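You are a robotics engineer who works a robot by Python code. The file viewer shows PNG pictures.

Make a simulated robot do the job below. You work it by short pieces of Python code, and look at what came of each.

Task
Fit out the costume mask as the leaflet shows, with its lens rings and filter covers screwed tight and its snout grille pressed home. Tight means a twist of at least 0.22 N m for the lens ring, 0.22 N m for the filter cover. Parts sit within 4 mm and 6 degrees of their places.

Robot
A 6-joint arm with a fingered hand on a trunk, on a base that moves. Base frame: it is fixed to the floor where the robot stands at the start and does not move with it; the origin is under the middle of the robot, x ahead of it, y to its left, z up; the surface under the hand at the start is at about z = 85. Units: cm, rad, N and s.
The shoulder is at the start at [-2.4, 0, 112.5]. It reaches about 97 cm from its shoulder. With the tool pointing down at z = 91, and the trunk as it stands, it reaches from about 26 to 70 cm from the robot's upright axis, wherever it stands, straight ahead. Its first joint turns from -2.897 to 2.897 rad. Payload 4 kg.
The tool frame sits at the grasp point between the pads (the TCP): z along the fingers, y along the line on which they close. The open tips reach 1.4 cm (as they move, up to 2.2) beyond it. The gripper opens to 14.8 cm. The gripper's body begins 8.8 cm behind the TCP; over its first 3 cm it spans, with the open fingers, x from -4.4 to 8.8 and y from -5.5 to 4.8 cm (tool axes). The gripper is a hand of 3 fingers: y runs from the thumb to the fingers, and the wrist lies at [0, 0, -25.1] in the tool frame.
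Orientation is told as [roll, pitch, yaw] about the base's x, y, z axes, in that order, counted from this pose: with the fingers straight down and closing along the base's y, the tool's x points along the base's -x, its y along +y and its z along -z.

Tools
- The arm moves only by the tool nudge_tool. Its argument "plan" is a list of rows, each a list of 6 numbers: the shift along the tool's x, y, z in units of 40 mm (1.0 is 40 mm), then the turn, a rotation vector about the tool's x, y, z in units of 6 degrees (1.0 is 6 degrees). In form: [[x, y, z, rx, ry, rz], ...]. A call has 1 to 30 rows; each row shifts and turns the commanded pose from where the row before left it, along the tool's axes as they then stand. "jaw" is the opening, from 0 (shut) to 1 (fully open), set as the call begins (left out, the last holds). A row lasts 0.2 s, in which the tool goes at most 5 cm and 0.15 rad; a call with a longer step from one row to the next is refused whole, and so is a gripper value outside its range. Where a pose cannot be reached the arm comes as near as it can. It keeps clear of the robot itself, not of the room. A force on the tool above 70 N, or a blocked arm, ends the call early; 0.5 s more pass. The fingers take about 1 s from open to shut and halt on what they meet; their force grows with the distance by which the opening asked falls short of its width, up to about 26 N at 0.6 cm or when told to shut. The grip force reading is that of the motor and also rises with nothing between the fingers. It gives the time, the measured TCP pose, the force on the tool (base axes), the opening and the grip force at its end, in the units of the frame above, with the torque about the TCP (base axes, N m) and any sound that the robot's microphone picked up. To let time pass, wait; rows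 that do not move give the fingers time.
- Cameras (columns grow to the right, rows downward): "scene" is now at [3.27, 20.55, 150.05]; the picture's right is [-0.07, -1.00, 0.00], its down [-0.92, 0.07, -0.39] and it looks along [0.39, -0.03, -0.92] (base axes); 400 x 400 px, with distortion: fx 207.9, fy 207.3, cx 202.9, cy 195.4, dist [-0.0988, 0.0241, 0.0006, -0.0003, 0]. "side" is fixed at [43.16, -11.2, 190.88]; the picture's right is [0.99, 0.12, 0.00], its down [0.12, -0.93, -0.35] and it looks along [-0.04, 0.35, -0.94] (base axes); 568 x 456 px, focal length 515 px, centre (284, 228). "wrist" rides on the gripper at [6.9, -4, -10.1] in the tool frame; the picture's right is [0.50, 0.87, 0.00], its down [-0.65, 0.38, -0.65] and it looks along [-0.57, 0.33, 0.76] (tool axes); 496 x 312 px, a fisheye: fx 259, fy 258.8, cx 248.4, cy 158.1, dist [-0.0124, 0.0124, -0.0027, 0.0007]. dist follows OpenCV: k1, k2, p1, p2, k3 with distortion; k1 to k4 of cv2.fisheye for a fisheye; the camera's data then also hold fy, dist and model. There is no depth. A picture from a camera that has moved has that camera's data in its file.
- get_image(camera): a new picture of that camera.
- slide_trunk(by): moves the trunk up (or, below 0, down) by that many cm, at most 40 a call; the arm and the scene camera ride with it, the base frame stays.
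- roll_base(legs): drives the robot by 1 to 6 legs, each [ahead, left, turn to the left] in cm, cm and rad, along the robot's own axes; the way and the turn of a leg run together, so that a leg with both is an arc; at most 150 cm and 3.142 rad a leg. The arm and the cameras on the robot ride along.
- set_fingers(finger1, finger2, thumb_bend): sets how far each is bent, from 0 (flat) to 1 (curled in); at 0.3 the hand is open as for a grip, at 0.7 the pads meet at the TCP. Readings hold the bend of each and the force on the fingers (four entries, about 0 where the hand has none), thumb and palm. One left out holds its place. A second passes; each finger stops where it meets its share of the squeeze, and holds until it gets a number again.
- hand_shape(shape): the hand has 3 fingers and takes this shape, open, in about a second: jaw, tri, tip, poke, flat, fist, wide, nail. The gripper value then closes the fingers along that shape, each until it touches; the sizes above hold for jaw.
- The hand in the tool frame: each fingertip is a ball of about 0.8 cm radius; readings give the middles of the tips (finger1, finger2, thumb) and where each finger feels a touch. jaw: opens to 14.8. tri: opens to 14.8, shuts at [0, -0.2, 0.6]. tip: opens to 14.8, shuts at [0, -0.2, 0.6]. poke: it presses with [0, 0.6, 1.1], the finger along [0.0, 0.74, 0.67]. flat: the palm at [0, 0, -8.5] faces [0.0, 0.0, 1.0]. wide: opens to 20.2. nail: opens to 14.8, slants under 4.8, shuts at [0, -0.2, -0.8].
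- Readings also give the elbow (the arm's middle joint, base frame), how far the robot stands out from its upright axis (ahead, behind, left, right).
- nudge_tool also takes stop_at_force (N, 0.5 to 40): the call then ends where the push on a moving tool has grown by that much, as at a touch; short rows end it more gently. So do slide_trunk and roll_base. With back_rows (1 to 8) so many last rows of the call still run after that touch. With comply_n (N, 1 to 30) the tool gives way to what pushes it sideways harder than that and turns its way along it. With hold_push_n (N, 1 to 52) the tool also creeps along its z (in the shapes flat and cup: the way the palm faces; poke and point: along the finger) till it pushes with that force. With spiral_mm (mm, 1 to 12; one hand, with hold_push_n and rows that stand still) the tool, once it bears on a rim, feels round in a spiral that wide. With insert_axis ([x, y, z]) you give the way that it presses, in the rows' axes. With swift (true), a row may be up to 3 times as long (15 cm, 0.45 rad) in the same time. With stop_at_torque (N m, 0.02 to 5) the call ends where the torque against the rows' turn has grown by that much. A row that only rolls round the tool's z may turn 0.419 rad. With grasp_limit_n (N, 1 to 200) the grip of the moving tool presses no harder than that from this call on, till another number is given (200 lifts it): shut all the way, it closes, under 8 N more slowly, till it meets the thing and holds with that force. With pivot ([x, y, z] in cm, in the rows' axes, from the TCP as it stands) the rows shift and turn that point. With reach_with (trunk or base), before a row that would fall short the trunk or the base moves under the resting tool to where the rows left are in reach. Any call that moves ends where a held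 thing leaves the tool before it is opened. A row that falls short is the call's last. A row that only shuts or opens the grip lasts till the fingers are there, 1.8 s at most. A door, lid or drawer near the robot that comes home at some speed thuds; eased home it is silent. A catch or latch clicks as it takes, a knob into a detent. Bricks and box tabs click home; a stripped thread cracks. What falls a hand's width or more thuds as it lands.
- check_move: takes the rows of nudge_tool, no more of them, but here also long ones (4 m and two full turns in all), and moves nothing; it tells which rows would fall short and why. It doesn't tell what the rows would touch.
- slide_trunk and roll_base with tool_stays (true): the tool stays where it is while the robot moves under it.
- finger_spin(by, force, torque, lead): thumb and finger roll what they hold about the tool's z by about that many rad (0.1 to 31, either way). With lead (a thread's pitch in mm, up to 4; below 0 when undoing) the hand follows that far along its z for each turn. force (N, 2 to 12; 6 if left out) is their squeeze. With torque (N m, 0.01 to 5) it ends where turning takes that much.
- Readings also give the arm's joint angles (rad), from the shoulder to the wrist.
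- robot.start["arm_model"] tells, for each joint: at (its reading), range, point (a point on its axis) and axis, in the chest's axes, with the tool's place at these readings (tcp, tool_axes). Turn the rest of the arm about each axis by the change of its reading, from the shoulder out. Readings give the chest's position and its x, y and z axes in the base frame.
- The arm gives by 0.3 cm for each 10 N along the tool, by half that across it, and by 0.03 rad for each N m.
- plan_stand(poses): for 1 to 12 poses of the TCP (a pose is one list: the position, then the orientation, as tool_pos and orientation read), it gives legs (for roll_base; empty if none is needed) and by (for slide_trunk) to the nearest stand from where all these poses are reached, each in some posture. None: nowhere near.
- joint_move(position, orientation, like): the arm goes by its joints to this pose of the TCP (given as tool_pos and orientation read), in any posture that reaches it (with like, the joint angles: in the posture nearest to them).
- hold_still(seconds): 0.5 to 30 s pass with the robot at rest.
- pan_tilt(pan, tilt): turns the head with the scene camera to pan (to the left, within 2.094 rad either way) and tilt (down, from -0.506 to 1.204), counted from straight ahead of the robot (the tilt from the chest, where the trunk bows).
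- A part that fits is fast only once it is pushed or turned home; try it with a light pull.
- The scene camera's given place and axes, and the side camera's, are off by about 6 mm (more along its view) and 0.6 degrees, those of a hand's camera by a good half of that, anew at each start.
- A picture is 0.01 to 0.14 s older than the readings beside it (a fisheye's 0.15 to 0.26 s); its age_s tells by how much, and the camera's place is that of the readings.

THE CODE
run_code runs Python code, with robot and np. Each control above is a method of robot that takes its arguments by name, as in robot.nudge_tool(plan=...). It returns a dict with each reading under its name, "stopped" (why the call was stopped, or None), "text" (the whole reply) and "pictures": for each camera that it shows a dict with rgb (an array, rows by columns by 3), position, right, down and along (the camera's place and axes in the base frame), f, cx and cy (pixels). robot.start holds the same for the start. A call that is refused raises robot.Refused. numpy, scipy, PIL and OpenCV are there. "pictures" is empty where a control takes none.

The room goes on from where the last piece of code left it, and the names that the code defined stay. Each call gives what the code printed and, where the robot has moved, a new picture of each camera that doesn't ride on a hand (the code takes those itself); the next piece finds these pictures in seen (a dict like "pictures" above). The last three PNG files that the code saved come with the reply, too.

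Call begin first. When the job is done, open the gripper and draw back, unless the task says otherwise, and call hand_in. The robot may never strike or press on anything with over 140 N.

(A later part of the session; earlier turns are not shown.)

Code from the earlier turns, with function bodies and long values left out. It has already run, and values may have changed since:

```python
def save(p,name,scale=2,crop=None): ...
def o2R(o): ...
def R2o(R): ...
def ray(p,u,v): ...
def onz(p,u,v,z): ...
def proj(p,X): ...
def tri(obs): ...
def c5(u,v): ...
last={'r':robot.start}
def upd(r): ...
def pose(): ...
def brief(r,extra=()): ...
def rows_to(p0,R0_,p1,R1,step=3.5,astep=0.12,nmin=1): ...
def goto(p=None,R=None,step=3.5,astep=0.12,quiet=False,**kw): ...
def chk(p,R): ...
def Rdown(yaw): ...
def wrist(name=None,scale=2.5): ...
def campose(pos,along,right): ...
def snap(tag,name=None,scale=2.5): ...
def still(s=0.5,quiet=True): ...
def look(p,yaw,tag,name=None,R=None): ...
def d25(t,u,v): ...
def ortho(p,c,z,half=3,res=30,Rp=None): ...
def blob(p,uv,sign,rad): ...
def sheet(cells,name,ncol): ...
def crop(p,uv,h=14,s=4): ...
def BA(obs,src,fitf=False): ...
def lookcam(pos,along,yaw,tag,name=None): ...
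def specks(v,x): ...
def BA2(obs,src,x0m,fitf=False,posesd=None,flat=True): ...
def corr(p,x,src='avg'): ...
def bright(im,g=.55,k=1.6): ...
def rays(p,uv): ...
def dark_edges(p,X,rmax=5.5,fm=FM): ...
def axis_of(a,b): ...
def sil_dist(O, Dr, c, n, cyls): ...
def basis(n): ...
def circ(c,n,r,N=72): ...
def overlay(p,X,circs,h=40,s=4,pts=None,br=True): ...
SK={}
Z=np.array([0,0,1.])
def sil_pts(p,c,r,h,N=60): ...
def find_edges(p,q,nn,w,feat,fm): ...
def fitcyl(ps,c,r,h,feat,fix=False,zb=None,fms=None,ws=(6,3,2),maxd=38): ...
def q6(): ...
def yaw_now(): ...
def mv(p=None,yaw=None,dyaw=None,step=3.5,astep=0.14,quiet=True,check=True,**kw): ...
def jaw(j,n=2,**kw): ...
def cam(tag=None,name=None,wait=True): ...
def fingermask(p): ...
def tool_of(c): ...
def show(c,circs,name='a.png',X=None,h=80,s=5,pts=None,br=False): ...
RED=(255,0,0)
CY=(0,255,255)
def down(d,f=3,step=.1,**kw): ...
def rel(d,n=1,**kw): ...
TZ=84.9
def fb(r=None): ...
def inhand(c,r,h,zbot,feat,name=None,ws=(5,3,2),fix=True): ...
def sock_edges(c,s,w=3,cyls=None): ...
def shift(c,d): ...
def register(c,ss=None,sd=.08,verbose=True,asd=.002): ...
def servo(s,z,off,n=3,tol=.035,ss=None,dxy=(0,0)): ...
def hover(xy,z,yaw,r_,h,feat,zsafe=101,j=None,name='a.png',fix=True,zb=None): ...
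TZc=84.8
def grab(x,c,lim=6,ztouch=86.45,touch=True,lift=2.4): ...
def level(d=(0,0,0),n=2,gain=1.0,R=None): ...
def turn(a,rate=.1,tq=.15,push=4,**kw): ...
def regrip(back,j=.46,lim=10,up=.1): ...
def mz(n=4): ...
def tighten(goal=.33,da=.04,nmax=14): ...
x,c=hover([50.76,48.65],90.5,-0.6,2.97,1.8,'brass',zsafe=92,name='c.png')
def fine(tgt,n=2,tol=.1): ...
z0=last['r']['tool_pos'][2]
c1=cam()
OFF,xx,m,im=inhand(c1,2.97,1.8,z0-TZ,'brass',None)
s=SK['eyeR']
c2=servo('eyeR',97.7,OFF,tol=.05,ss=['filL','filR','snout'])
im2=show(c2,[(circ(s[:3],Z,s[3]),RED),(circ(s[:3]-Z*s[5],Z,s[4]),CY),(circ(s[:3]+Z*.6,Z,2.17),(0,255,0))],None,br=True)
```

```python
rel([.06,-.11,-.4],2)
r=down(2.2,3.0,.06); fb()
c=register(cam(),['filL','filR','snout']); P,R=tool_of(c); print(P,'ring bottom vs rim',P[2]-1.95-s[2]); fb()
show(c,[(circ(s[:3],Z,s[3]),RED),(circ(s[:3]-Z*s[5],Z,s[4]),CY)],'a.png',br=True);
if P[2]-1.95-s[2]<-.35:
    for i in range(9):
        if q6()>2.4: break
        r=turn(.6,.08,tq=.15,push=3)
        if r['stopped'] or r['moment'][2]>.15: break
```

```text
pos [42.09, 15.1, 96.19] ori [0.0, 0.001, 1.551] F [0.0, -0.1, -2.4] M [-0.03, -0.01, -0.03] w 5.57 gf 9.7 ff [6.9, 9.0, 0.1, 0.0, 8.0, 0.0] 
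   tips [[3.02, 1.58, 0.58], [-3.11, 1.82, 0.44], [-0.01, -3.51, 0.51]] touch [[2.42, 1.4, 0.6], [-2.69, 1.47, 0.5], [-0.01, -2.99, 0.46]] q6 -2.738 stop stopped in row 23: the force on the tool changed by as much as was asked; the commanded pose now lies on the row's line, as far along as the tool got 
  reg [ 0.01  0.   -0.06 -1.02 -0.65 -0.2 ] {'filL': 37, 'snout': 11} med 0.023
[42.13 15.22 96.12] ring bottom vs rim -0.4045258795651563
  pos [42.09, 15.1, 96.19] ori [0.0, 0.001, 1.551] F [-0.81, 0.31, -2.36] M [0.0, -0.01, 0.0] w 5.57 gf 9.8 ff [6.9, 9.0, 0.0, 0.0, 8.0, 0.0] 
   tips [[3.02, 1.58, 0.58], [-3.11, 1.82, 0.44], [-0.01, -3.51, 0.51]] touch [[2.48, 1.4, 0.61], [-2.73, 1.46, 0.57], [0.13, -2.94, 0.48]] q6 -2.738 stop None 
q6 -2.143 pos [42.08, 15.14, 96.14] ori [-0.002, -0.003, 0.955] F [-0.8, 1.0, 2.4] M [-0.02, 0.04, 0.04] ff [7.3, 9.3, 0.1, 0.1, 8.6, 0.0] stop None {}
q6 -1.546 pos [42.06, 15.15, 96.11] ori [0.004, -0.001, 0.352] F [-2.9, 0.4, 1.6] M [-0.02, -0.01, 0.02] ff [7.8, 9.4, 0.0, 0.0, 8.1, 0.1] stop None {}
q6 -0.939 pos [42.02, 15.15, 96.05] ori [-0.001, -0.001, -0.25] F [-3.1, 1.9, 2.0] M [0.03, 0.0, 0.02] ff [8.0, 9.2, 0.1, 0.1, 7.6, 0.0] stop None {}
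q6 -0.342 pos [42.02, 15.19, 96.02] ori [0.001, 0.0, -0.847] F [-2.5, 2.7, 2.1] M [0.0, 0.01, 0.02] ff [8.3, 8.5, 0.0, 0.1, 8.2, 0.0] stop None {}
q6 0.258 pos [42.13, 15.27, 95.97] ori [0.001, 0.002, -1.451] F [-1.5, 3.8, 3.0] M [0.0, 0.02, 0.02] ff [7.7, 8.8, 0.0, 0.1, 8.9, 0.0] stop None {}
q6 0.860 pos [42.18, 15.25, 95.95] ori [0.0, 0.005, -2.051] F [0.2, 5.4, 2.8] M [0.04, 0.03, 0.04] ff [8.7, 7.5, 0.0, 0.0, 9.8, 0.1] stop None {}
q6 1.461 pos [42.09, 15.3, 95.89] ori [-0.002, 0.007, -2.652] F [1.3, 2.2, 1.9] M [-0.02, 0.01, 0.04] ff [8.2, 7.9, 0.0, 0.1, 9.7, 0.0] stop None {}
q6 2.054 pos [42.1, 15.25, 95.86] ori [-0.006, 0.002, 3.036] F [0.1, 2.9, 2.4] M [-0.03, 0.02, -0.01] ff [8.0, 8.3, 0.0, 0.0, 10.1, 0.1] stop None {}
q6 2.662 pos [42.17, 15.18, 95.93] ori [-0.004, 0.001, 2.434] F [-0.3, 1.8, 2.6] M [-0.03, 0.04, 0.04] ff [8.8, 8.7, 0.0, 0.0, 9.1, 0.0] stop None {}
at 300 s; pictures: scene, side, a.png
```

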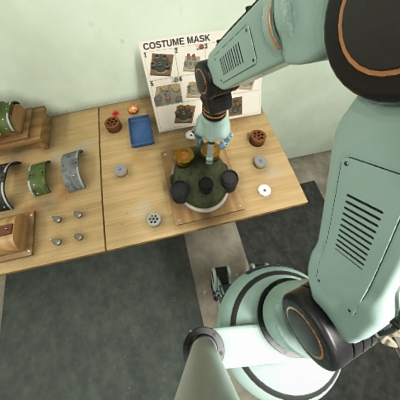

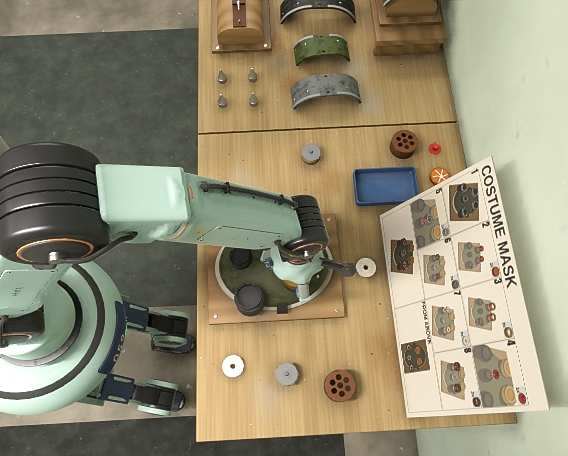

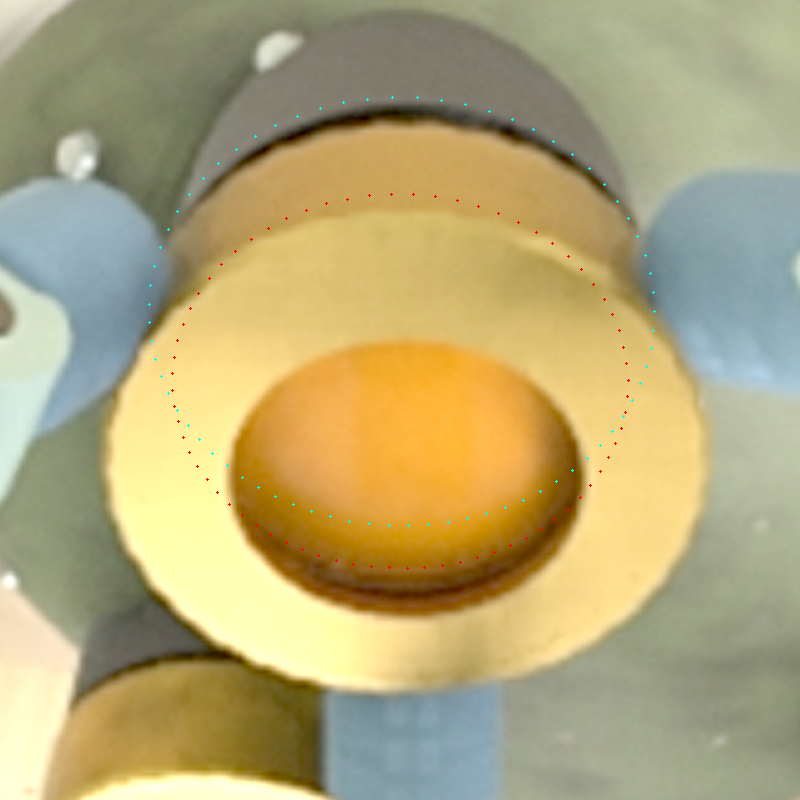

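```python
c=regrip(5.2,j=.44,up=.15)
P,R=tool_of(c); e=s[:2]-P[:2]; print(e)
rel([e[0]*.7,e[1]*.7,0],1)
jaw(0,4,grasp_limit_n=10); fb()
for i in range(12):
    if q6()>2.4: break
    r=turn(.5,.06 if i<4 else .04,tq=.15,push=3)
    if r['stopped'] or r['moment'][2]>.12: break
r=still(.6); fb()
```

```text
pos [42.13, 15.23, 95.91] ori [-0.004, 0.001, 2.434] F [0.11, 0.78, -0.51] M [-0.04, -0.01, -0.03] w 6.47 gf 0.1 ff [0.1, 0.0, 0.0, 0.0, 0.0, 0.0] 
   tips [[3.49, 2.0, 0.61], [-3.49, 1.94, 0.58], [-0.06, -3.97, 0.59]] touch None q6 2.66 stop None 
  pos [42.12, 15.2, 95.89] ori [0.003, -0.003, 1.351] F [-0.2, -0.6, 0.2] M [-0.02, 0.0, -0.02] w 6.48 gf 0.1 ff [0.0, 0.1, 0.0, 0.0, 0.0, 0.1] 
   tips [[3.49, 2.0, 0.61], [-3.56, 1.98, 0.45], [-0.06, -3.97, 0.59]] touch None q6 -2.55 stop None 
[42.14 15.15 95.88]
[-0.02  0.16]
  pos [42.13, 15.23, 95.86] ori [0.004, -0.003, 1.348] F [0.18, -0.24, 0.27] M [0.03, 0.02, 0.06] w 5.52 gf 10.0 ff [8.2, 8.3, 0.0, 0.0, 8.8, 0.0] 
   tips [[3.08, 1.72, 0.59], [-3.07, 1.8, 0.52], [0.0, -3.45, 0.6]] touch [[2.55, 1.47, 0.58], [-2.71, 1.54, 0.44], [0.08, -2.85, 0.58]] q6 -2.543 stop None 
q6 -2.044 pos [42.02, 15.26, 95.86] ori [0.001, -0.003, 0.851] F [-1.6, -1.2, 2.2] M [0.02, 0.02, 0.04] ff [9.4, 9.3, 0.0, 0.0, 7.9, 0.1] stop None {}
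q6 -1.543 pos [41.98, 15.29, 95.83] ori [0.001, 0.0, 0.353] F [-2.1, 1.4, 2.9] M [-0.01, 0.0, 0.05] ff [9.5, 8.9, 0.0, 0.0, 8.2, 0.0] stop None {}
q6 -1.038 pos [41.94, 15.31, 95.76] ori [0.002, 0.001, -0.149] F [-3.1, 2.9, 3.4] M [0.04, 0.05, 0.0] ff [9.1, 9.2, 0.0, 0.1, 7.5, 0.0] stop None {}
q6 -0.541 pos [41.94, 15.36, 95.74] ori [0.003, 0.004, -0.651] F [-2.3, 3.0, 1.8] M [-0.01, 0.01, 0.04] ff [9.1, 8.6, 0.0, 0.1, 8.1, 0.1] stop None {}
q6 -0.054 pos [42.01, 15.23, 95.57] ori [0.0, 0.007, -1.141] F [-2.0, 3.2, 2.9] M [0.02, -0.01, 0.06] ff [9.5, 8.0, 0.0, 0.0, 9.0, 0.0] stop None {}
q6 0.454 pos [42.06, 15.25, 95.54] ori [-0.003, 0.003, -1.644] F [-1.7, 3.2, 3.1] M [0.05, 0.02, 0.01] ff [8.6, 8.1, 0.0, 0.0, 9.7, 0.1] stop None {}
q6 0.953 pos [42.11, 15.34, 95.62] ori [-0.002, 0.004, -2.144] F [0.6, 3.3, 2.8] M [-0.01, 0.02, 0.05] ff [8.0, 8.6, 0.1, 0.0, 9.4, 0.1] stop None {}
q6 1.445 pos [42.1, 15.3, 95.58] ori [-0.002, 0.007, -2.636] F [0.4, 3.0, 2.5] M [-0.01, -0.02, 0.14] ff [9.4, 8.1, 0.0, 0.0, 10.9, 0.1] stop None {}
  pos [42.1, 15.3, 95.58] ori [-0.002, 0.007, -2.638] F [-0.44, 2.85, 3.0] M [-0.02, -0.02, 0.21] w 5.62 gf 10.3 ff [9.3, 8.1, 0.1, 0.0, 10.7, 0.1] 
   tips [[2.99, 1.68, 0.61], [-2.97, 1.87, 0.5], [0.01, -3.5, 0.52]] touch [[2.5, 1.44, 0.64], [-2.62, 1.36, 0.5], [0.11, -2.96, 0.52]] q6 1.447 stop None
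at 331 s; pictures: scene, side
```

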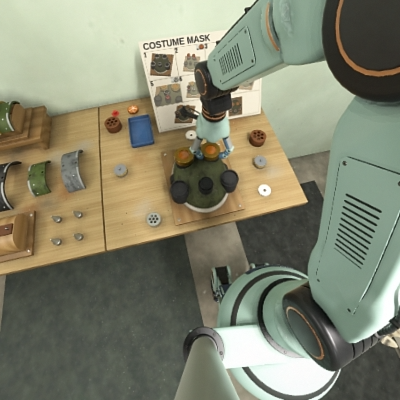

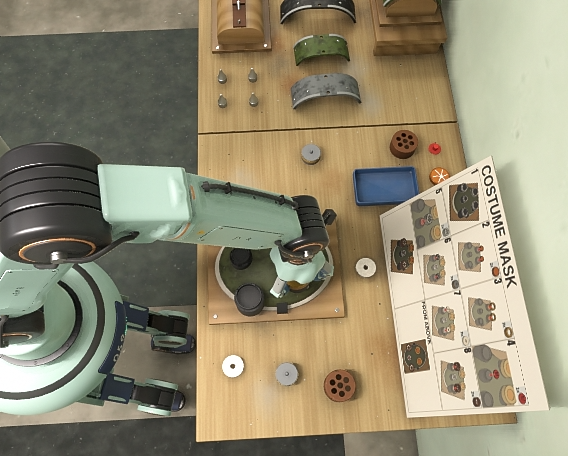

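```python
jaw(0,2,grasp_limit_n=14); print(mz(3))
tighten(); fb(); print(mz(4))
```

```text
0.17
q6 1.482 Mz 0.193 [42.13, 15.29, 95.58] [0.42, 2.61, 2.88] [12.0, 11.6, 0.0, 0.1, 14.1, 0.0] [] None
q6 1.522 Mz 0.250 [42.21, 15.19, 95.63] [-0.43, 3.16, 5.45] [12.2, 11.7, 0.0, 0.0, 14.6, 0.0] [] None
q6 1.559 Mz 0.303 [42.2, 15.19, 95.62] [0.0, 3.1, 5.58] [13.2, 11.7, 0.0, 0.0, 14.9, 0.0] [] None
q6 1.604 Mz 0.357 [42.21, 15.19, 95.62] [0.04, 2.64, 4.84] [13.3, 12.2, 0.0, 0.0, 15.0, 0.0] [] None
  pos [42.21, 15.19, 95.62] ori [-0.004, 0.007, -2.796] F [0.04, 2.64, 4.84] M [0.02, 0.0, 0.38] w 5.58 gf 13.6 ff [13.3, 12.2, 0.0, 0.0, 15.0, 0.0] 
   tips [[2.98, 1.58, 0.52], [-3.11, 1.63, 0.49], [0.01, -3.5, 0.52]] touch [[2.47, 1.5, 0.58], [-2.76, 1.41, 0.45], [0.06, -3.06, 0.55]] q6 1.604 stop None 
0.3825
at 342 s; pictures: scene, side
```

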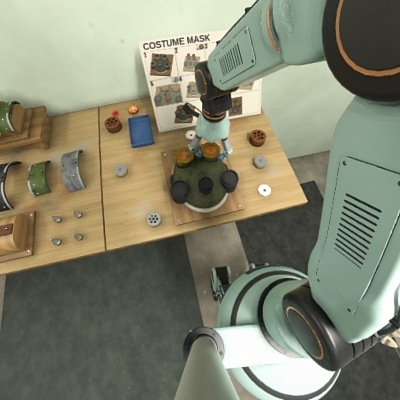

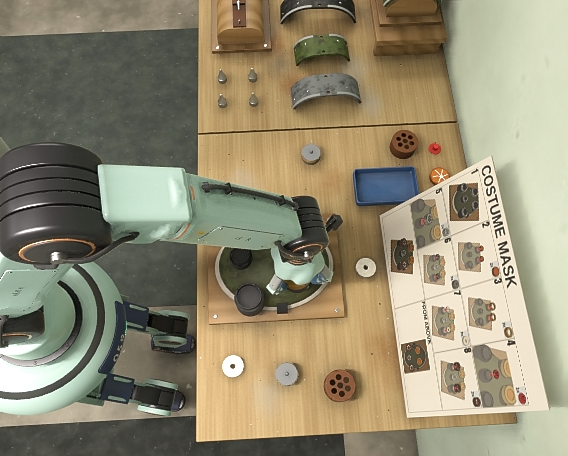

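```python
upd(robot.nudge_tool(plan=[[0,0,-.03,0,0,-.25]])); jaw(.44,3); fb()
rel([0,0,6],3); c=register(cam(),['filL','filR','snout']); im=show(c,[(circ(s[:3]+Z*.9,Z,2.97),RED),(circ(s[:3]-Z*.9,Z,2.97),CY)],'b.png',h=110,s=4)
mv([38,22,104],-0.5)
for poses in ([[70.5,52,87,0,0,0],[70.5,52,95,0,0,0]],[[70.5,52,87,0,0,0],[70.5,52,95,0,0,0],[30.9,17.5,97,0,0,0],[30.9,17.5,102,0,0,0]],[[62.5,51,87,0,0,0],[62.5,51,95,0,0,0]]):
    print(robot.plan_stand(poses=poses)['text'])
upd(robot.pan_tilt(pan=1.0,tilt=1.2)); save(robot.get_image(camera='scene')['pictures']['scene'],'c.png',2.5)
upd(robot.pan_tilt(pan=-0.073,tilt=1.169))
```

```text
pos [42.23, 15.19, 95.64] ori [-0.007, 0.002, -2.774] F [0.5, 0.4, 0.35] M [-0.02, 0.02, -0.01] w 6.6 gf 0.1 ff [0.0, 0.0, 0.0, 0.1, 0.1, 0.0] 
   tips [[3.48, 1.98, 0.62], [-3.39, 1.98, 0.55], [0.01, -4.11, 0.48]] touch None q6 1.576 stop None 
  reg [-0.06  0.04 -0.04 -0.54  0.18 -1.31] {'filL': 33, 'filR': 31, 'snout': 16} med 0.023
legs: [[37.5, 22.5, 0.0], [0.0, 0.0, 1.047]]
by: -20.0
legs: [[30.0, 7.5, 0.0], [0.0, 0.0, 0.524]]
by: -20.0
legs: [[30.0, 15.0, 0.0], [0.0, 0.0, 0.524]]
by: -20.0
at 353 s; pictures: scene, side, b.png, c.png
```

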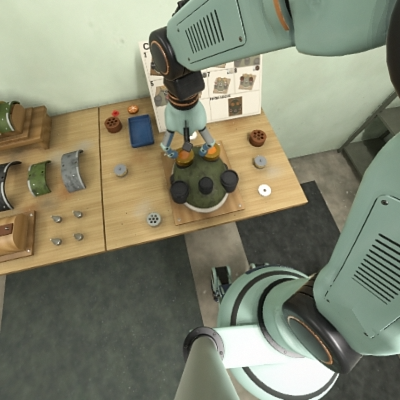

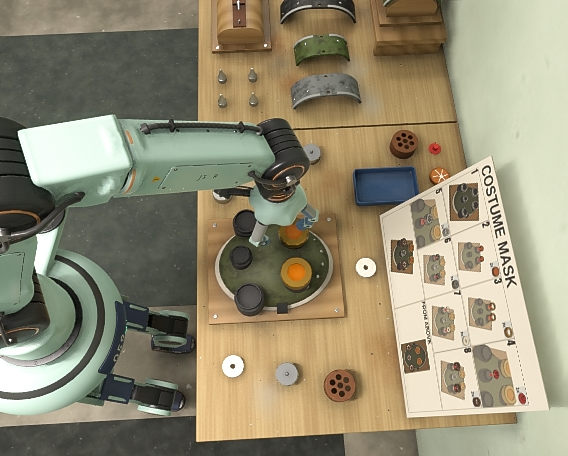

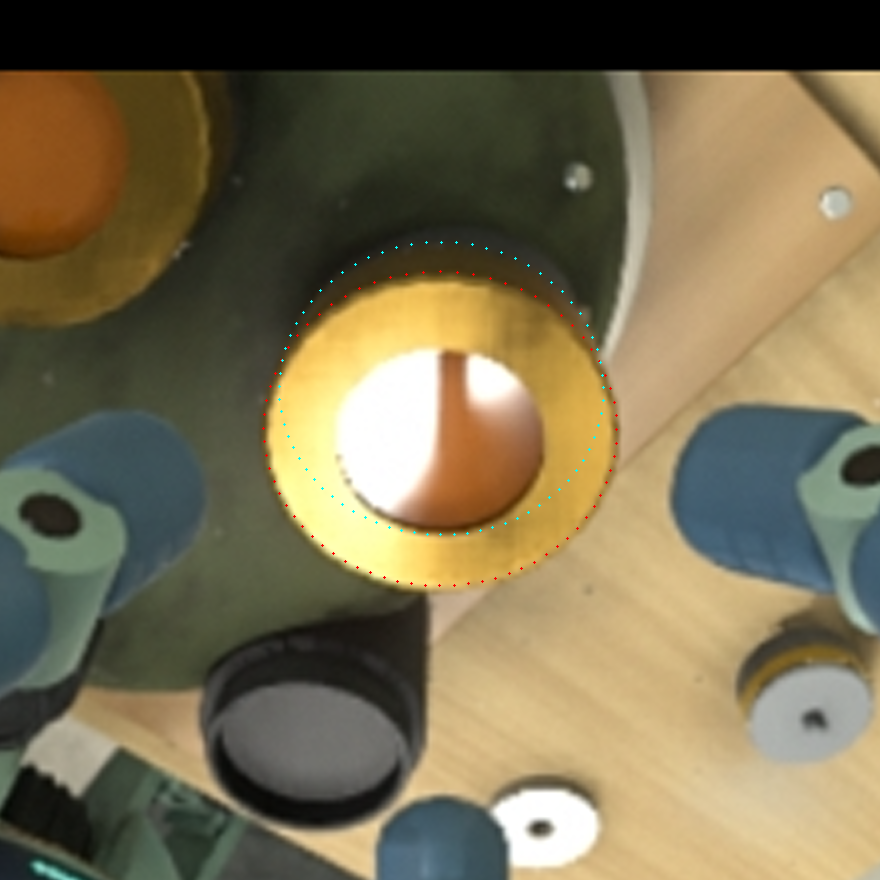

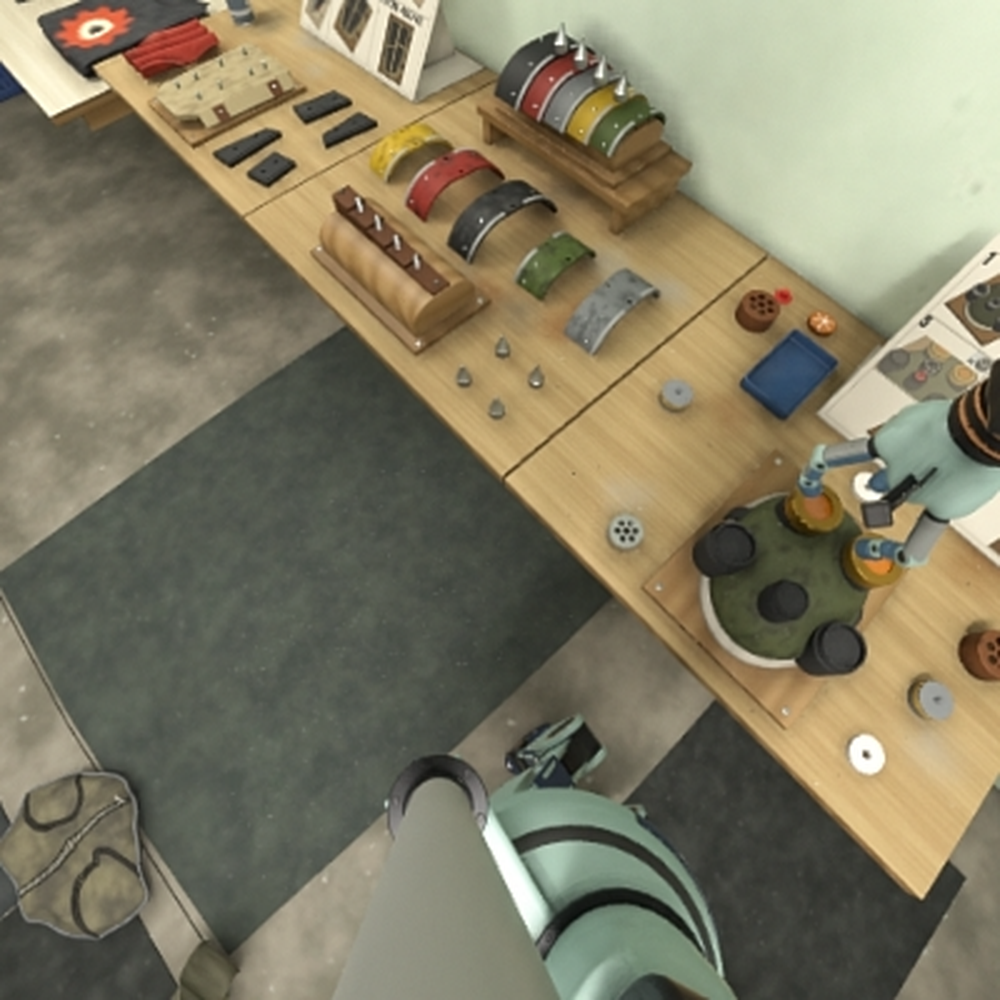

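```python
upd(robot.pan_tilt(pan=1.0,tilt=1.2)); g=robot.get_image(camera='scene')['pictures']['scene']
TN=np.array([.9833,.182,0]);TT=np.array([-.182,.9833,0])
def tf(X): return np.array([X@TN,X@TT,X[2]])
for n_,uv,z in [('seam',(505,478),85),('corner',(920,897),85),('seamback',(765,257),85),('bag',(140,800),3),('bag',(145,900),3),('bag',(95,938),3),('thing',(235,975),3),('thing',(210,942),3),('foot',(585,720),3),('foot',(605,755),3),('valve',(783,296),85.5),('cov',(759,303),87.8),('mast',(437,757),100)]:
    print(n_,tf(onz(g,uv[0]/2.5,uv[1]/2.5,z)))
upd(robot.pan_tilt(pan=2.0,tilt=1.2)); g2=robot.get_image(camera='scene')['pictures']['scene']; save(g2,'c.png',2.5)
upd(robot.pan_tilt(pan=-0.073,tilt=1.169)); print(last['r']['text'])
```

```text
seam [23.2  45.06 85.  ]
corner [ 22.35 -22.85  85.  ]
seamback [83.72 44.56 85.  ]
bag [-85.61  69.02   3.  ]
bag [-96.52  48.62   3.  ]
bag [-110.02   50.02    3.  ]
thing [-88.06  20.78   3.  ]
thing [-88.9   30.36   3.  ]
foot [14.23  5.24  3.  ]
foot [11.81 -4.41  3.  ]
valve [78.19 37.38 85.5 ]
cov [71.37 38.73 87.8 ]
mast [ -3.46  25.28 100.  ]
time_s: 359.0
tool_pos: [37.79, 22.02, 103.9]
orientation: [-0.003, -0.005, -0.497]
force: [0.0, 1.2, 0.0]
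moment: [-0.01, 0.02, 0.01]
width: 6.61
grip_force: 0.1
shape: tri
bend: [0.53, 0.53, 0.52]
finger forces: [0.0, 0.0, 0.0, 0.0, 0.0, 0.1]
fingertips: [[3.48, 1.98, 0.62], [-3.39, 1.98, 0.55], [0.01, -4.11, 0.48]]
joint angles: [-0.531, 0.22, 0.0, 1.876, -0.087, 0.932, -0.494]
elbow: [12.28, 5.9, 146.72]
trunk travel left (down, up): [-27.5, 4.2]
robot x, y, heading: [-0.1, -0.01, 0.003]
stands out: [45.3, 27.8, 33.8, 26.0]
chest position: [-5.47, 0.03, 112.87]
chest axes: [[0.9912, 0.0, -0.1322], [0.0, 1.0, 0.0], [0.1322, 0.0, 0.9912]]
head pan, tilt: [-0.072, 1.171]
at 359 s; pictures: scene, side, c.png
```

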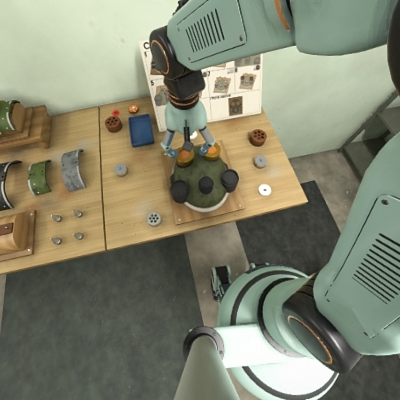

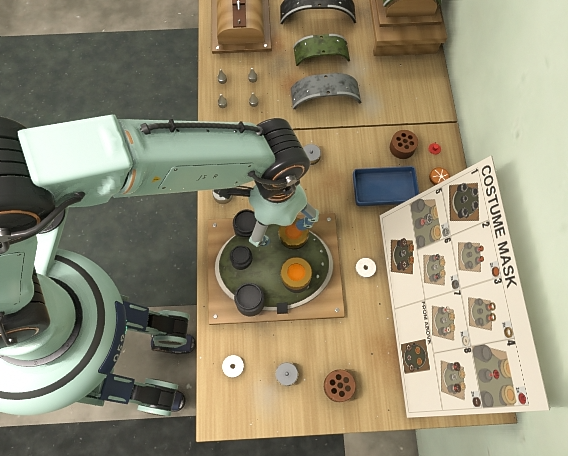

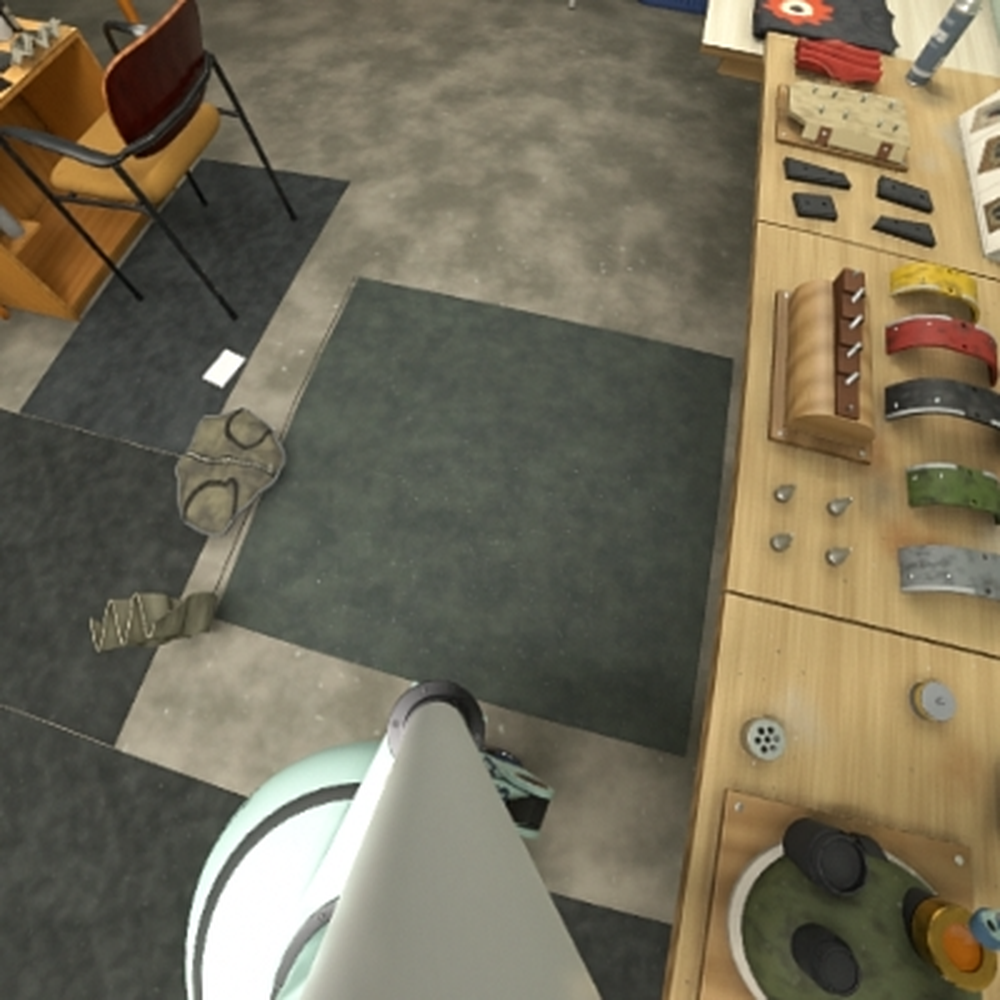

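```python
mv([38,2,110],-0.6)
r=upd(robot.roll_base(legs=[[0,0,0.18],[0,35,0]])); print(r['text'])
```

```text
time_s: 364.7
tool_pos: [31.18, 42.63, 110.02]
orientation: [-0.003, 0.003, -0.412]
force: [0.1, 0.1, -0.4]
moment: [0.03, 0.02, -0.02]
width: 6.61
grip_force: 0.2
shape: tri
bend: [0.53, 0.53, 0.52]
finger forces: [0.0, 0.1, 0.0, 0.0, 0.0, 0.1]
fingertips: [[3.48, 1.98, 0.62], [-3.39, 1.98, 0.55], [0.01, -4.11, 0.48]]
joint angles: [-0.052, 0.009, 0.0, 1.953, -0.009, 1.051, -0.918]
elbow: [0.24, 34.98, 149.24]
trunk travel left (down, up): [-27.5, 4.2]
robot x, y, heading: [-5.91, 33.67, 0.185]
stands out: [45.8, 27.8, 33.9, 26.0]
chest position: [-11.43, 32.83, 112.86]
chest axes: [[0.9747, 0.1801, -0.1322], [-0.1818, 0.9833, -0.0006], [0.1299, 0.0246, 0.9912]]
head pan, tilt: [-0.072, 1.171]
at 365 s; pictures: scene, side
```

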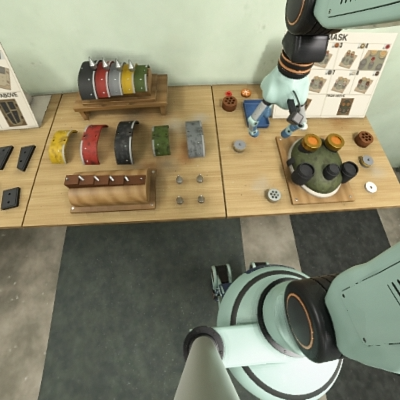

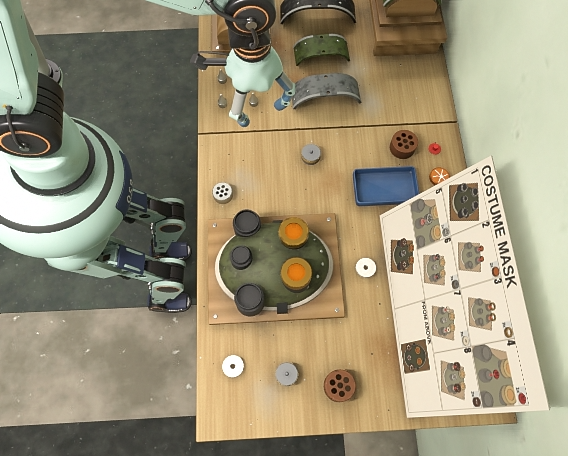

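```python
r=upd(robot.roll_base(legs=[[9,0,0]])); brief(r,['robot x, y, heading','chest position'])
for p in [[70.2,51.5,86.5],[70.2,51.5,93],[70.2,51.5,97],[30.9,17.5,97],[30.9,17.5,103],[23.5,34,87]]:
    print(p,chk(p,Rdown(-.4)).split('\n')[0][:200])
```

```text
t 366.1 pos [40.06, 44.19, 110.0] ori [-0.003, 0.004, -0.412] F [0.3, -0.1, 1.0] M [0.02, 0.04, -0.02] w 6.61 gf 0.1 stop None ('robot x, y, heading', [2.66, 35.43, 0.184]) ('chest position', [-2.65, 34.3, 112.94])
[70.2, 51.5, 86.5] every row is in reach
[70.2, 51.5, 93] every row is in reach
[70.2, 51.5, 97] every row is in reach
[30.9, 17.5, 97] every row is in reach
[30.9, 17.5, 103] every row is in reach
[23.5, 34, 87] would fall short: row 4 (row 4: joint 3 at its end (1 is at the shoulder); short by 7.5 cm and 0.0 rad; the last pose is in reach with the trunk moved by -15.0 cm; with reach_with the robot looks for
at 366 s; pictures: scene, side
```

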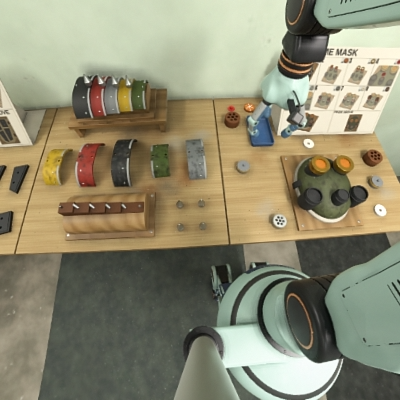

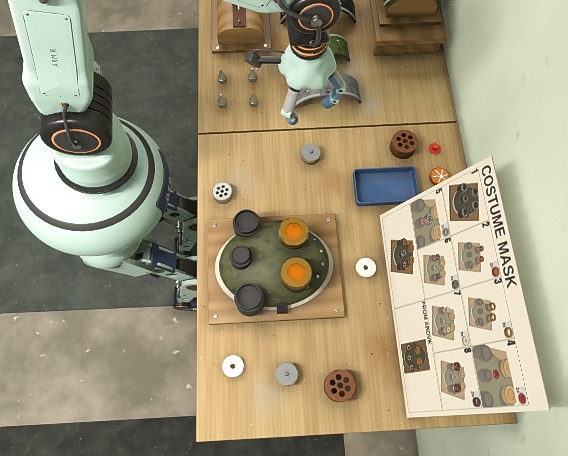

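```python
def TF(n,t,z): return TN*n+TT*t+Z*z
jaw(.8,2)
mv(TF(66,37,99),-0.33); ca=cam(name='w.png')
mv(TF(69,33,96),0.3); cb=cam(name='w2.png')
X0=TF(78.2,37.4,85.5)
sheet([crop(c_,proj(c_,X0)[0],50,8) for c_ in (ca,cb)],'a.png',2)
```

```text
at 372 s; pictures: scene, side, w.png, w2.png, a.png
```

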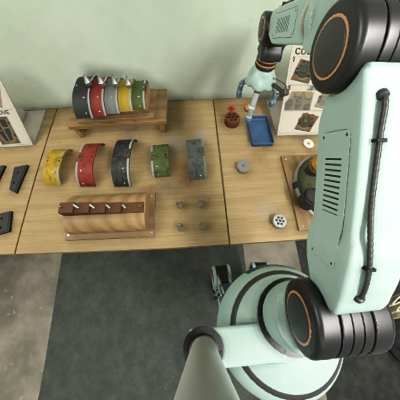

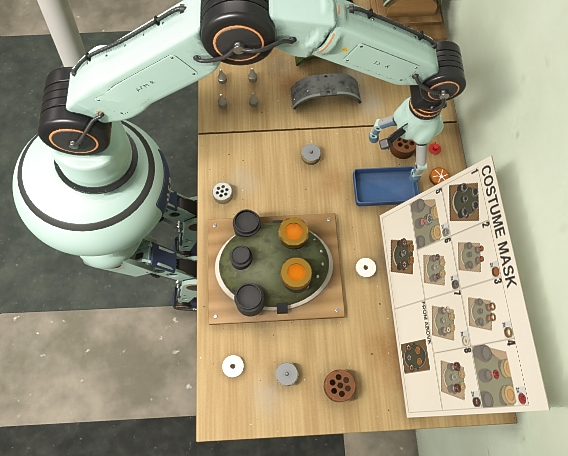

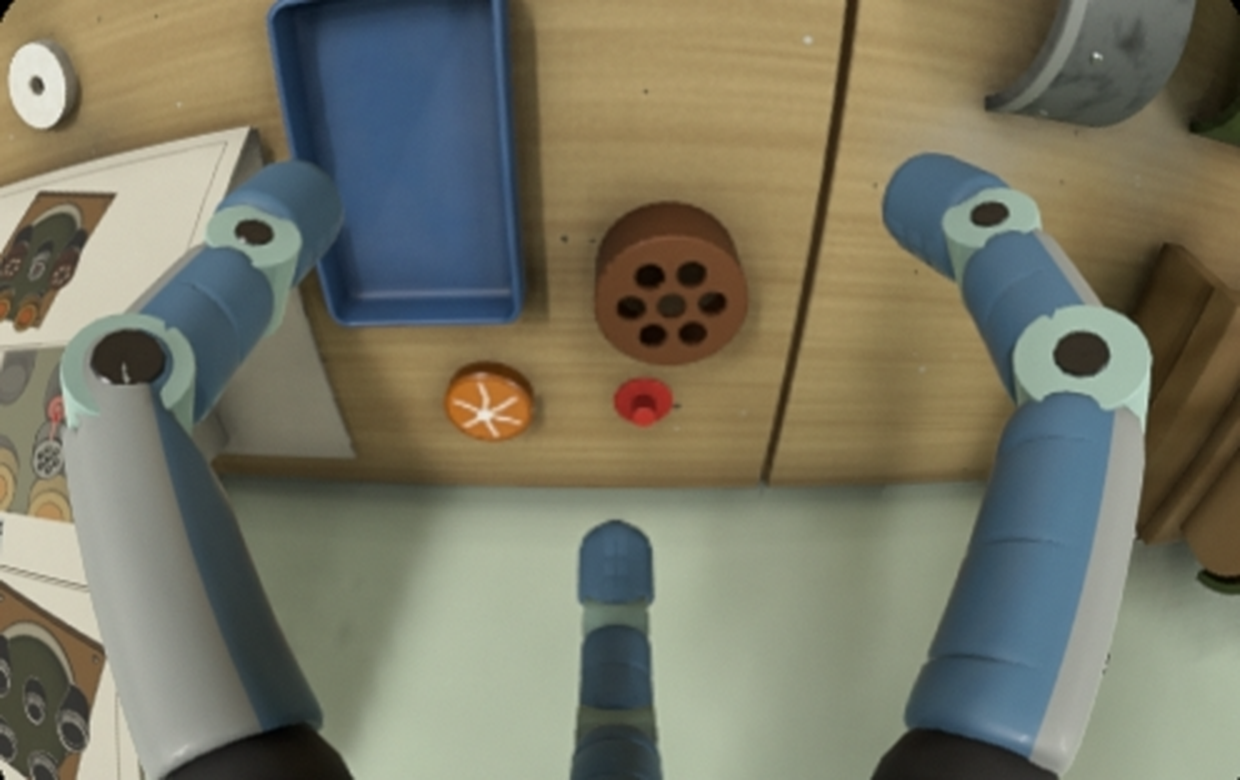

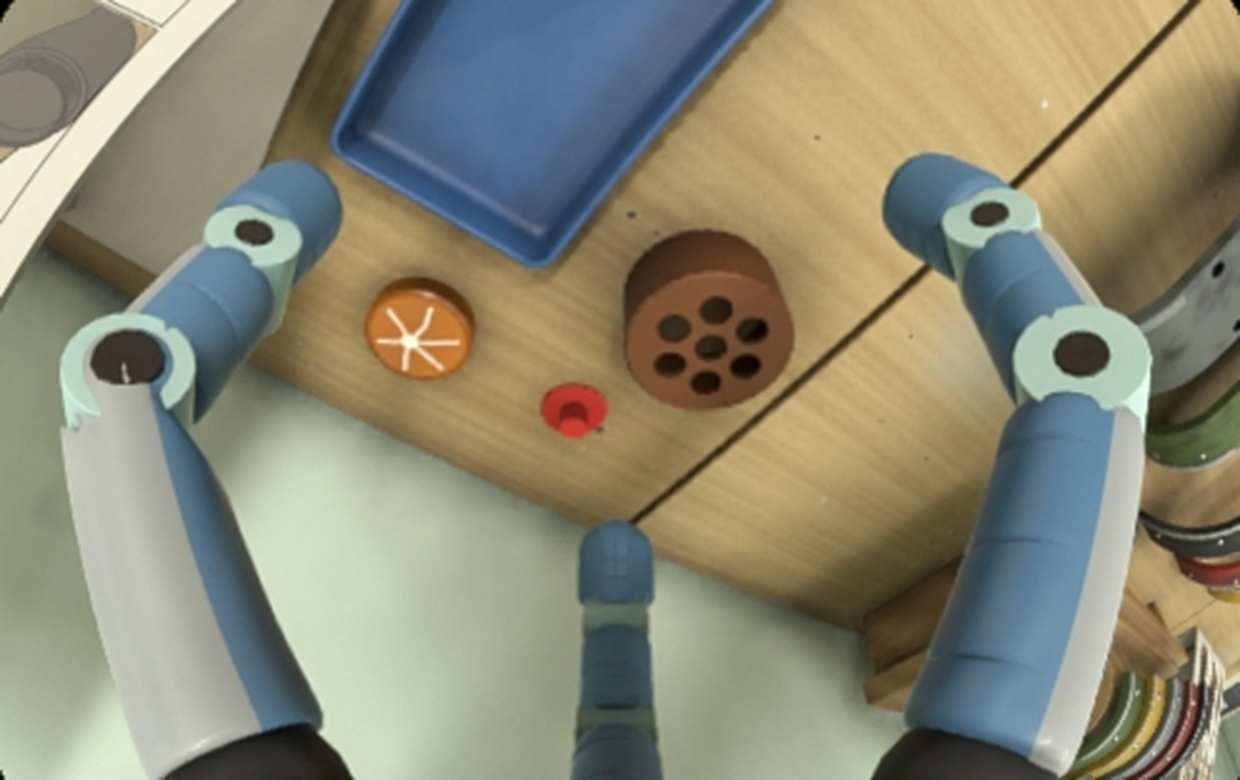

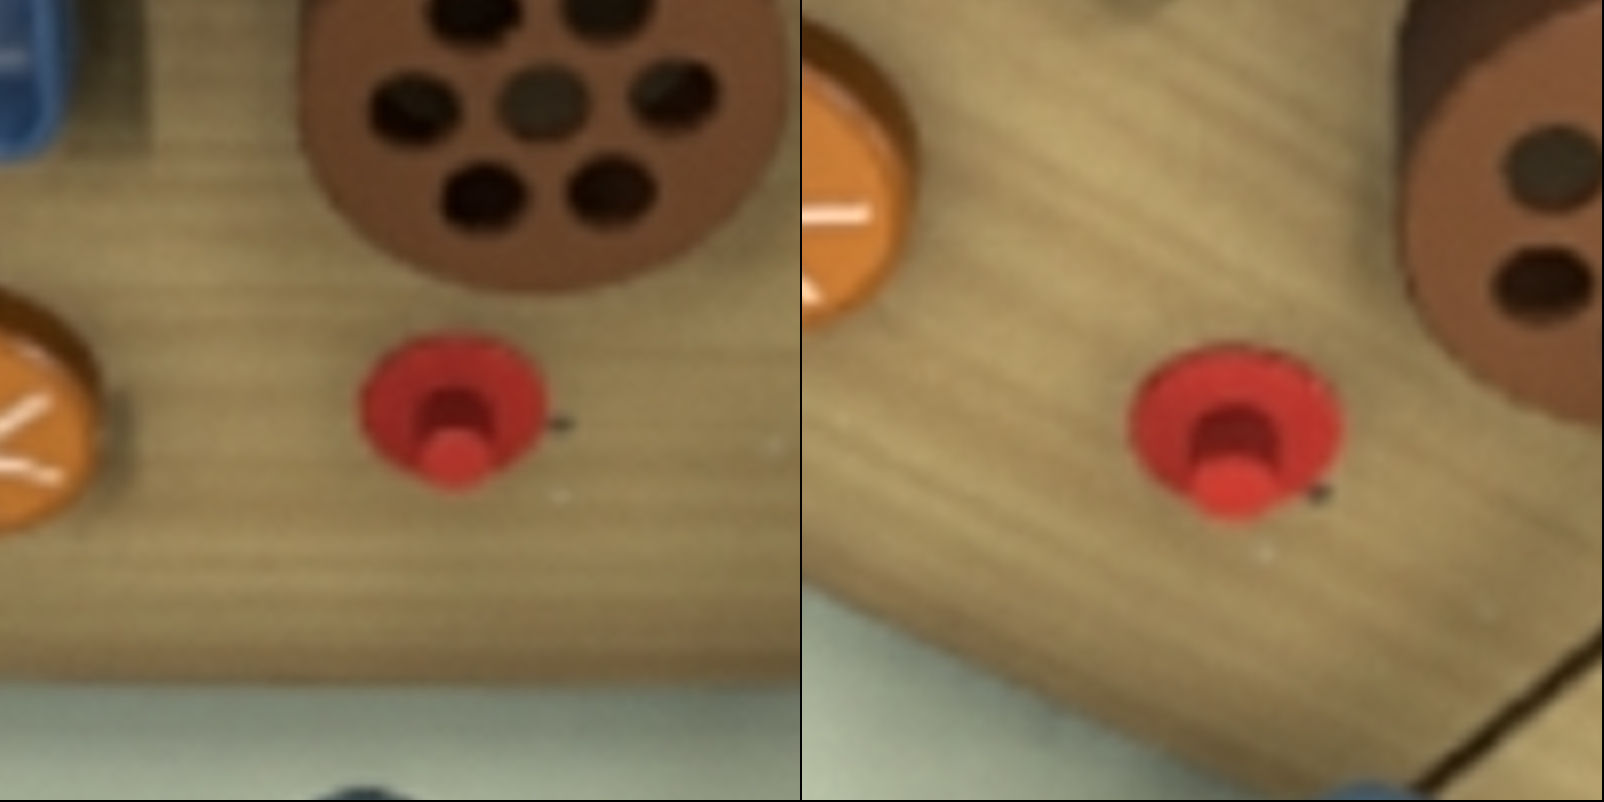

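```python
def cp(c_,X,h,s_,u,v): uv=proj(c_,X)[0]; return (c_,uv[0]-h+(u+.5)/s_,uv[1]-h+(v+.5)/s_)
top=tri([cp(ca,X0,50,8,454,460),cp(cb,X0,50,8,1233-802,487)]); print('stem top',top,tf(top[0]))
dc=tri([cp(ca,X0,50,8,454,407),cp(cb,X0,50,8,1236-802,425)]); print('disc',dc,tf(dc[0]))
spk=tri([cp(ca,X0,50,8,560,424),cp(cb,X0,50,8,1319-802,493)]); print('speck',spk)
for c_,w1,w2 in((ca,188,80),(cb,213,88)):
    d=np.linalg.norm(dc[0]-c_['position']);d2=np.linalg.norm(top[0]-c_['position']); print(w1/8/259*d,w2/8/259*d2)
for u,v in[(400,483),(765,486),(950,482)]: print(tf(onz(ca,u/2.5,v/2.5,spk[0][2])))
x,E,m=fitcyl([ca,cb],[62.9,51.2],2.95,2.9,'brown',ws=(14,6,3,2),zb=TZc); print('cov1',x,m,tf(x[:3])); COV1=x
x,E,m=fitcyl([ca,cb],dc[0][:2],1.4,.25,'red',ws=(4,2),zb=TZc); print('valve',x,m)
print(tf(onz(cb,420/2.5,333/2.5,85.8)),tf(onz(cb,540/2.5,266/2.5,87.3)),tf(onz(cb,335/2.5,140/2.5,87.3)))
```

```text
stem top (array([70.33, 51.86, 86.35]), [array([-0. , -0.2]), array([-0.1,  0.2])]) [78.6  38.2  86.35]
disc (array([70.41, 51.91, 85.07]), [array([-0. , -0.2]), array([-0.1,  0.3])]) [78.68 38.23 85.07]
speck (array([70.49, 53.6 , 85.04]), [array([-0. , -0.1]), array([-0. ,  0.1])])
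2.8490024503547566 1.173061014540423
2.8663766897748855 1.1416372232595127
[85.31 24.51 85.04]
[85.2  45.41 85.04]
[85.34 57.48 85.04]
cov1 [63.01 51.35  2.89  3.2 ] 0.026443977007009335 [71.3  39.02  2.89]
valve [70.58 52.    1.34  0.36] 0.028407018235208005
[78.38 30.88 85.8 ] [72.39 32.82 87.3 ] [72.14 25.   87.3 ]
at 372 s; pictures: none, as the robot has not moved
```

```python
VAL=np.array([70.42,51.92])
mv(TF(70,37,95),-1.04,jaw=.17); print(last['r']['width'])
mv([*(VAL-TN[:2]*3),93],-1.04)
r=mv([*VAL,90.5],-1.04,step=.4,stop_at_force=4); fb()
c=cam(name='w.png'); print(tool_of(c)[0],last['r']['joint angles'])
vt=np.r_[VAL,TZc+.27]
show(c,[(circ(vt,Z,1.42),(0,255,0)),(circ(vt+Z*1.2,Z,.58,30),CY)],'a.png');
```

```text
2.51
  pos [70.3, 52.18, 90.34] ori [-0.002, 0.001, -1.036] F [0.1, -0.4, 0.0] M [0.04, 0.03, 0.0] w 2.45 gf 0.1 ff [0.1, 0.0, 0.0, 0.1, 0.1, 0.0] 
   tips [[1.79, 1.0, 0.58], [-1.78, 0.95, 0.55], [-0.04, -2.07, 0.6]] touch None q6 -0.29 stop None 
[70.31 52.18 90.26] [-0.061, 1.251, 0.0, 0.309, -0.01, 1.452, -0.288]
at 378 s; pictures: scene, side, w.png, a.png
```

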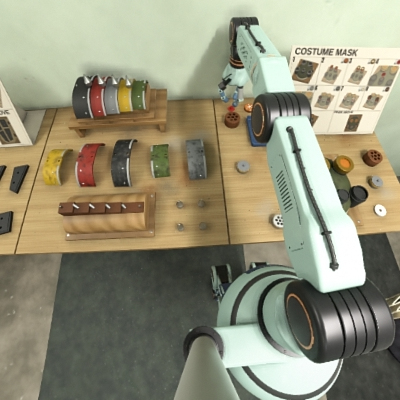

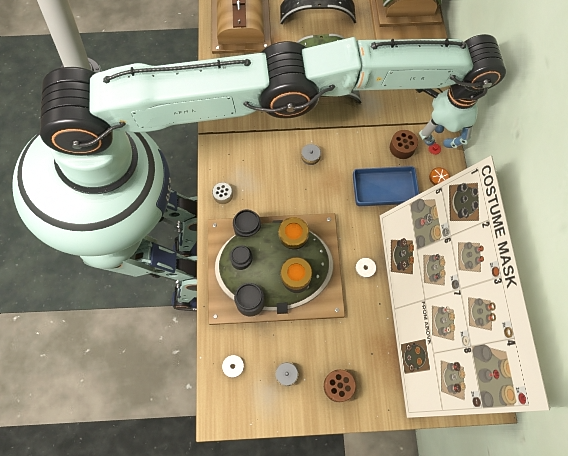

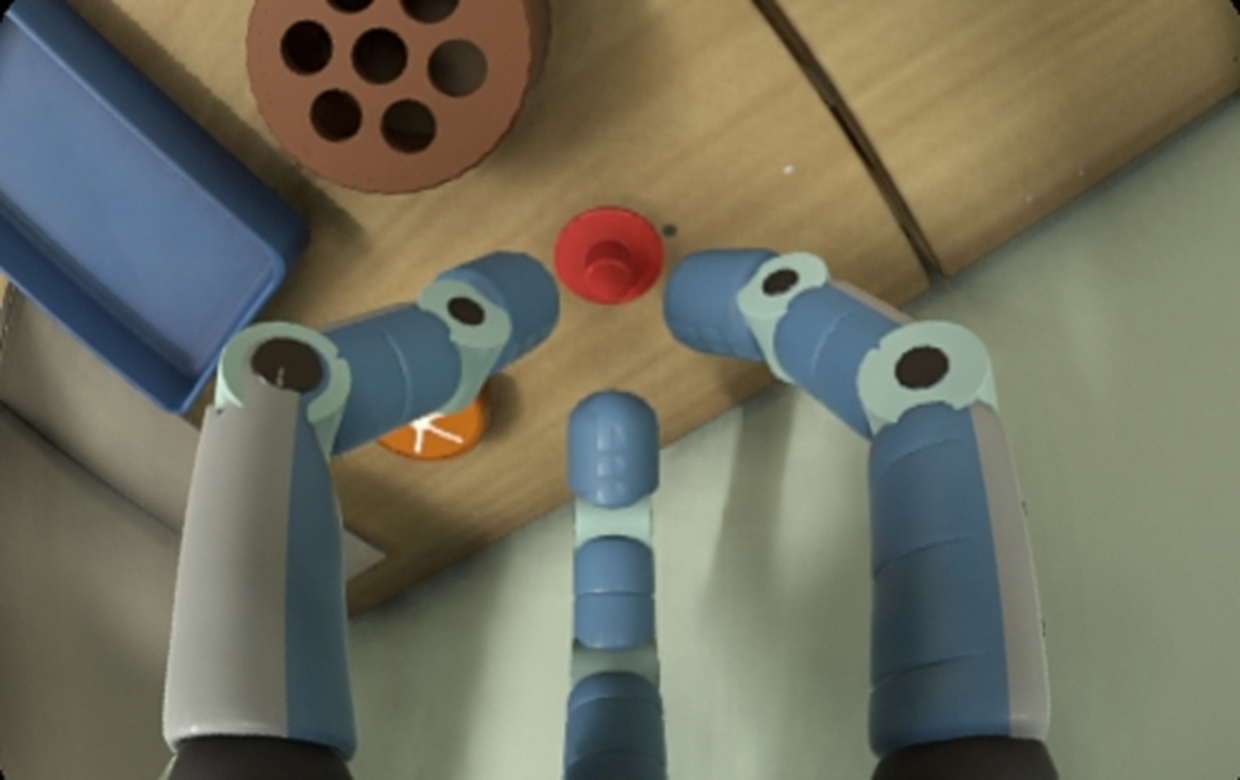

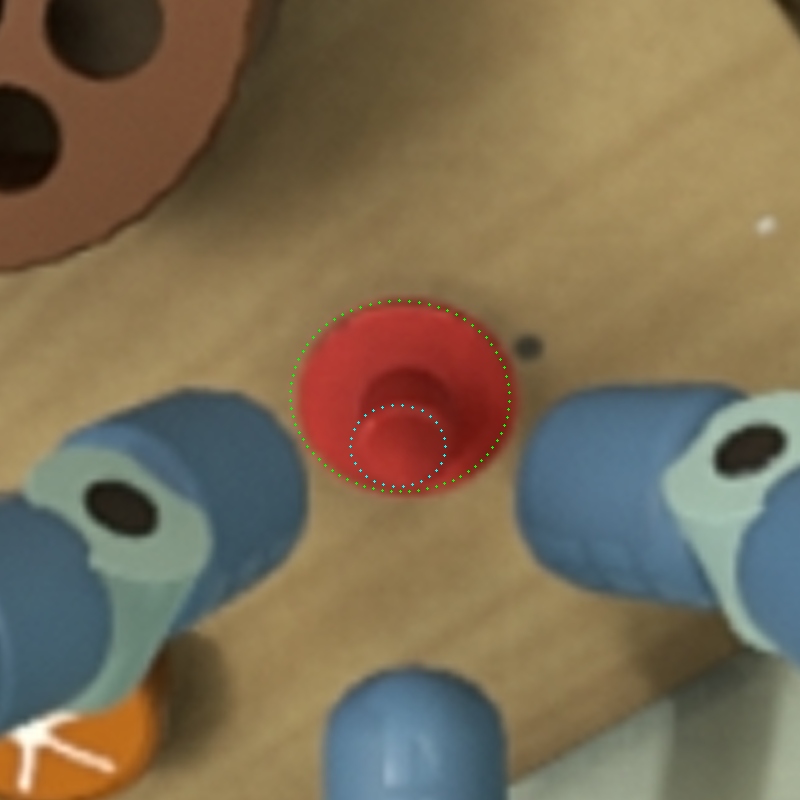

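```python
vv=onz(*cp(c,vt,80,5,408,398),TZc+.27); print(vv)
c=fine([*vv[:2],87.3],n=2,tol=.08)
x,E,m=fitcyl([c],vv[:2],1.42,.27,'red',fix=True,ws=(4,2),zb=TZc); print(x,m,tool_of(c)[0])
im1=show(c,[(circ(np.r_[x[:2],TZc+.27],Z,1.42),(0,255,0)),(circ(np.r_[x[:2],TZc+1.47],Z,.58,30),CY)],None)
r=down(1.2,2.5,.06); fb()
c=cam(); print(tool_of(c)[0]); im2=show(c,[(circ(np.r_[x[:2],TZc+.27],Z,1.42),(0,255,0)),(circ(np.r_[x[:2],TZc+1.47],Z,.58,30),CY)],None); sheet([im1,im2],'a.png',2)
```

```text
[70.46 52.03 85.07]
  fine [70.32 52.18 90.36] [-3.6  -0.7  -1.04] err [ 0.14 -0.15 -3.06]
  fine [70.52 51.92 87.31] [-2.9  -0.7  -1.04] err [-0.07  0.11 -0.01]
  fine [70.47 52.1  87.46] [-1.8  -1.3  -1.04] err [-0.02 -0.07 -0.16]
[70.6  51.99  1.39  0.27] 0.004374381388831863 [70.47 52.1  87.38]
  pos [70.46, 51.89, 86.49] ori [-0.001, 0.001, -1.036] F [0.0, 0.4, 1.1] M [0.04, 0.04, -0.02] w 2.46 gf 0.1 ff [0.6, 0.0, 0.1, 0.0, 0.1, 0.0] 
   tips [[1.79, 1.0, 0.58], [-1.78, 0.95, 0.55], [-0.04, -2.07, 0.6]] touch [[1.54, 1.17, 1.41], None, None] q6 -0.291 stop stopped in row 17: the force on the tool changed by as much as was asked; the commanded pose now lies on the row's line, as far along as the tool got 
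[70.49 51.95 86.46]
at 386 s; pictures: scene, side, a.png
```

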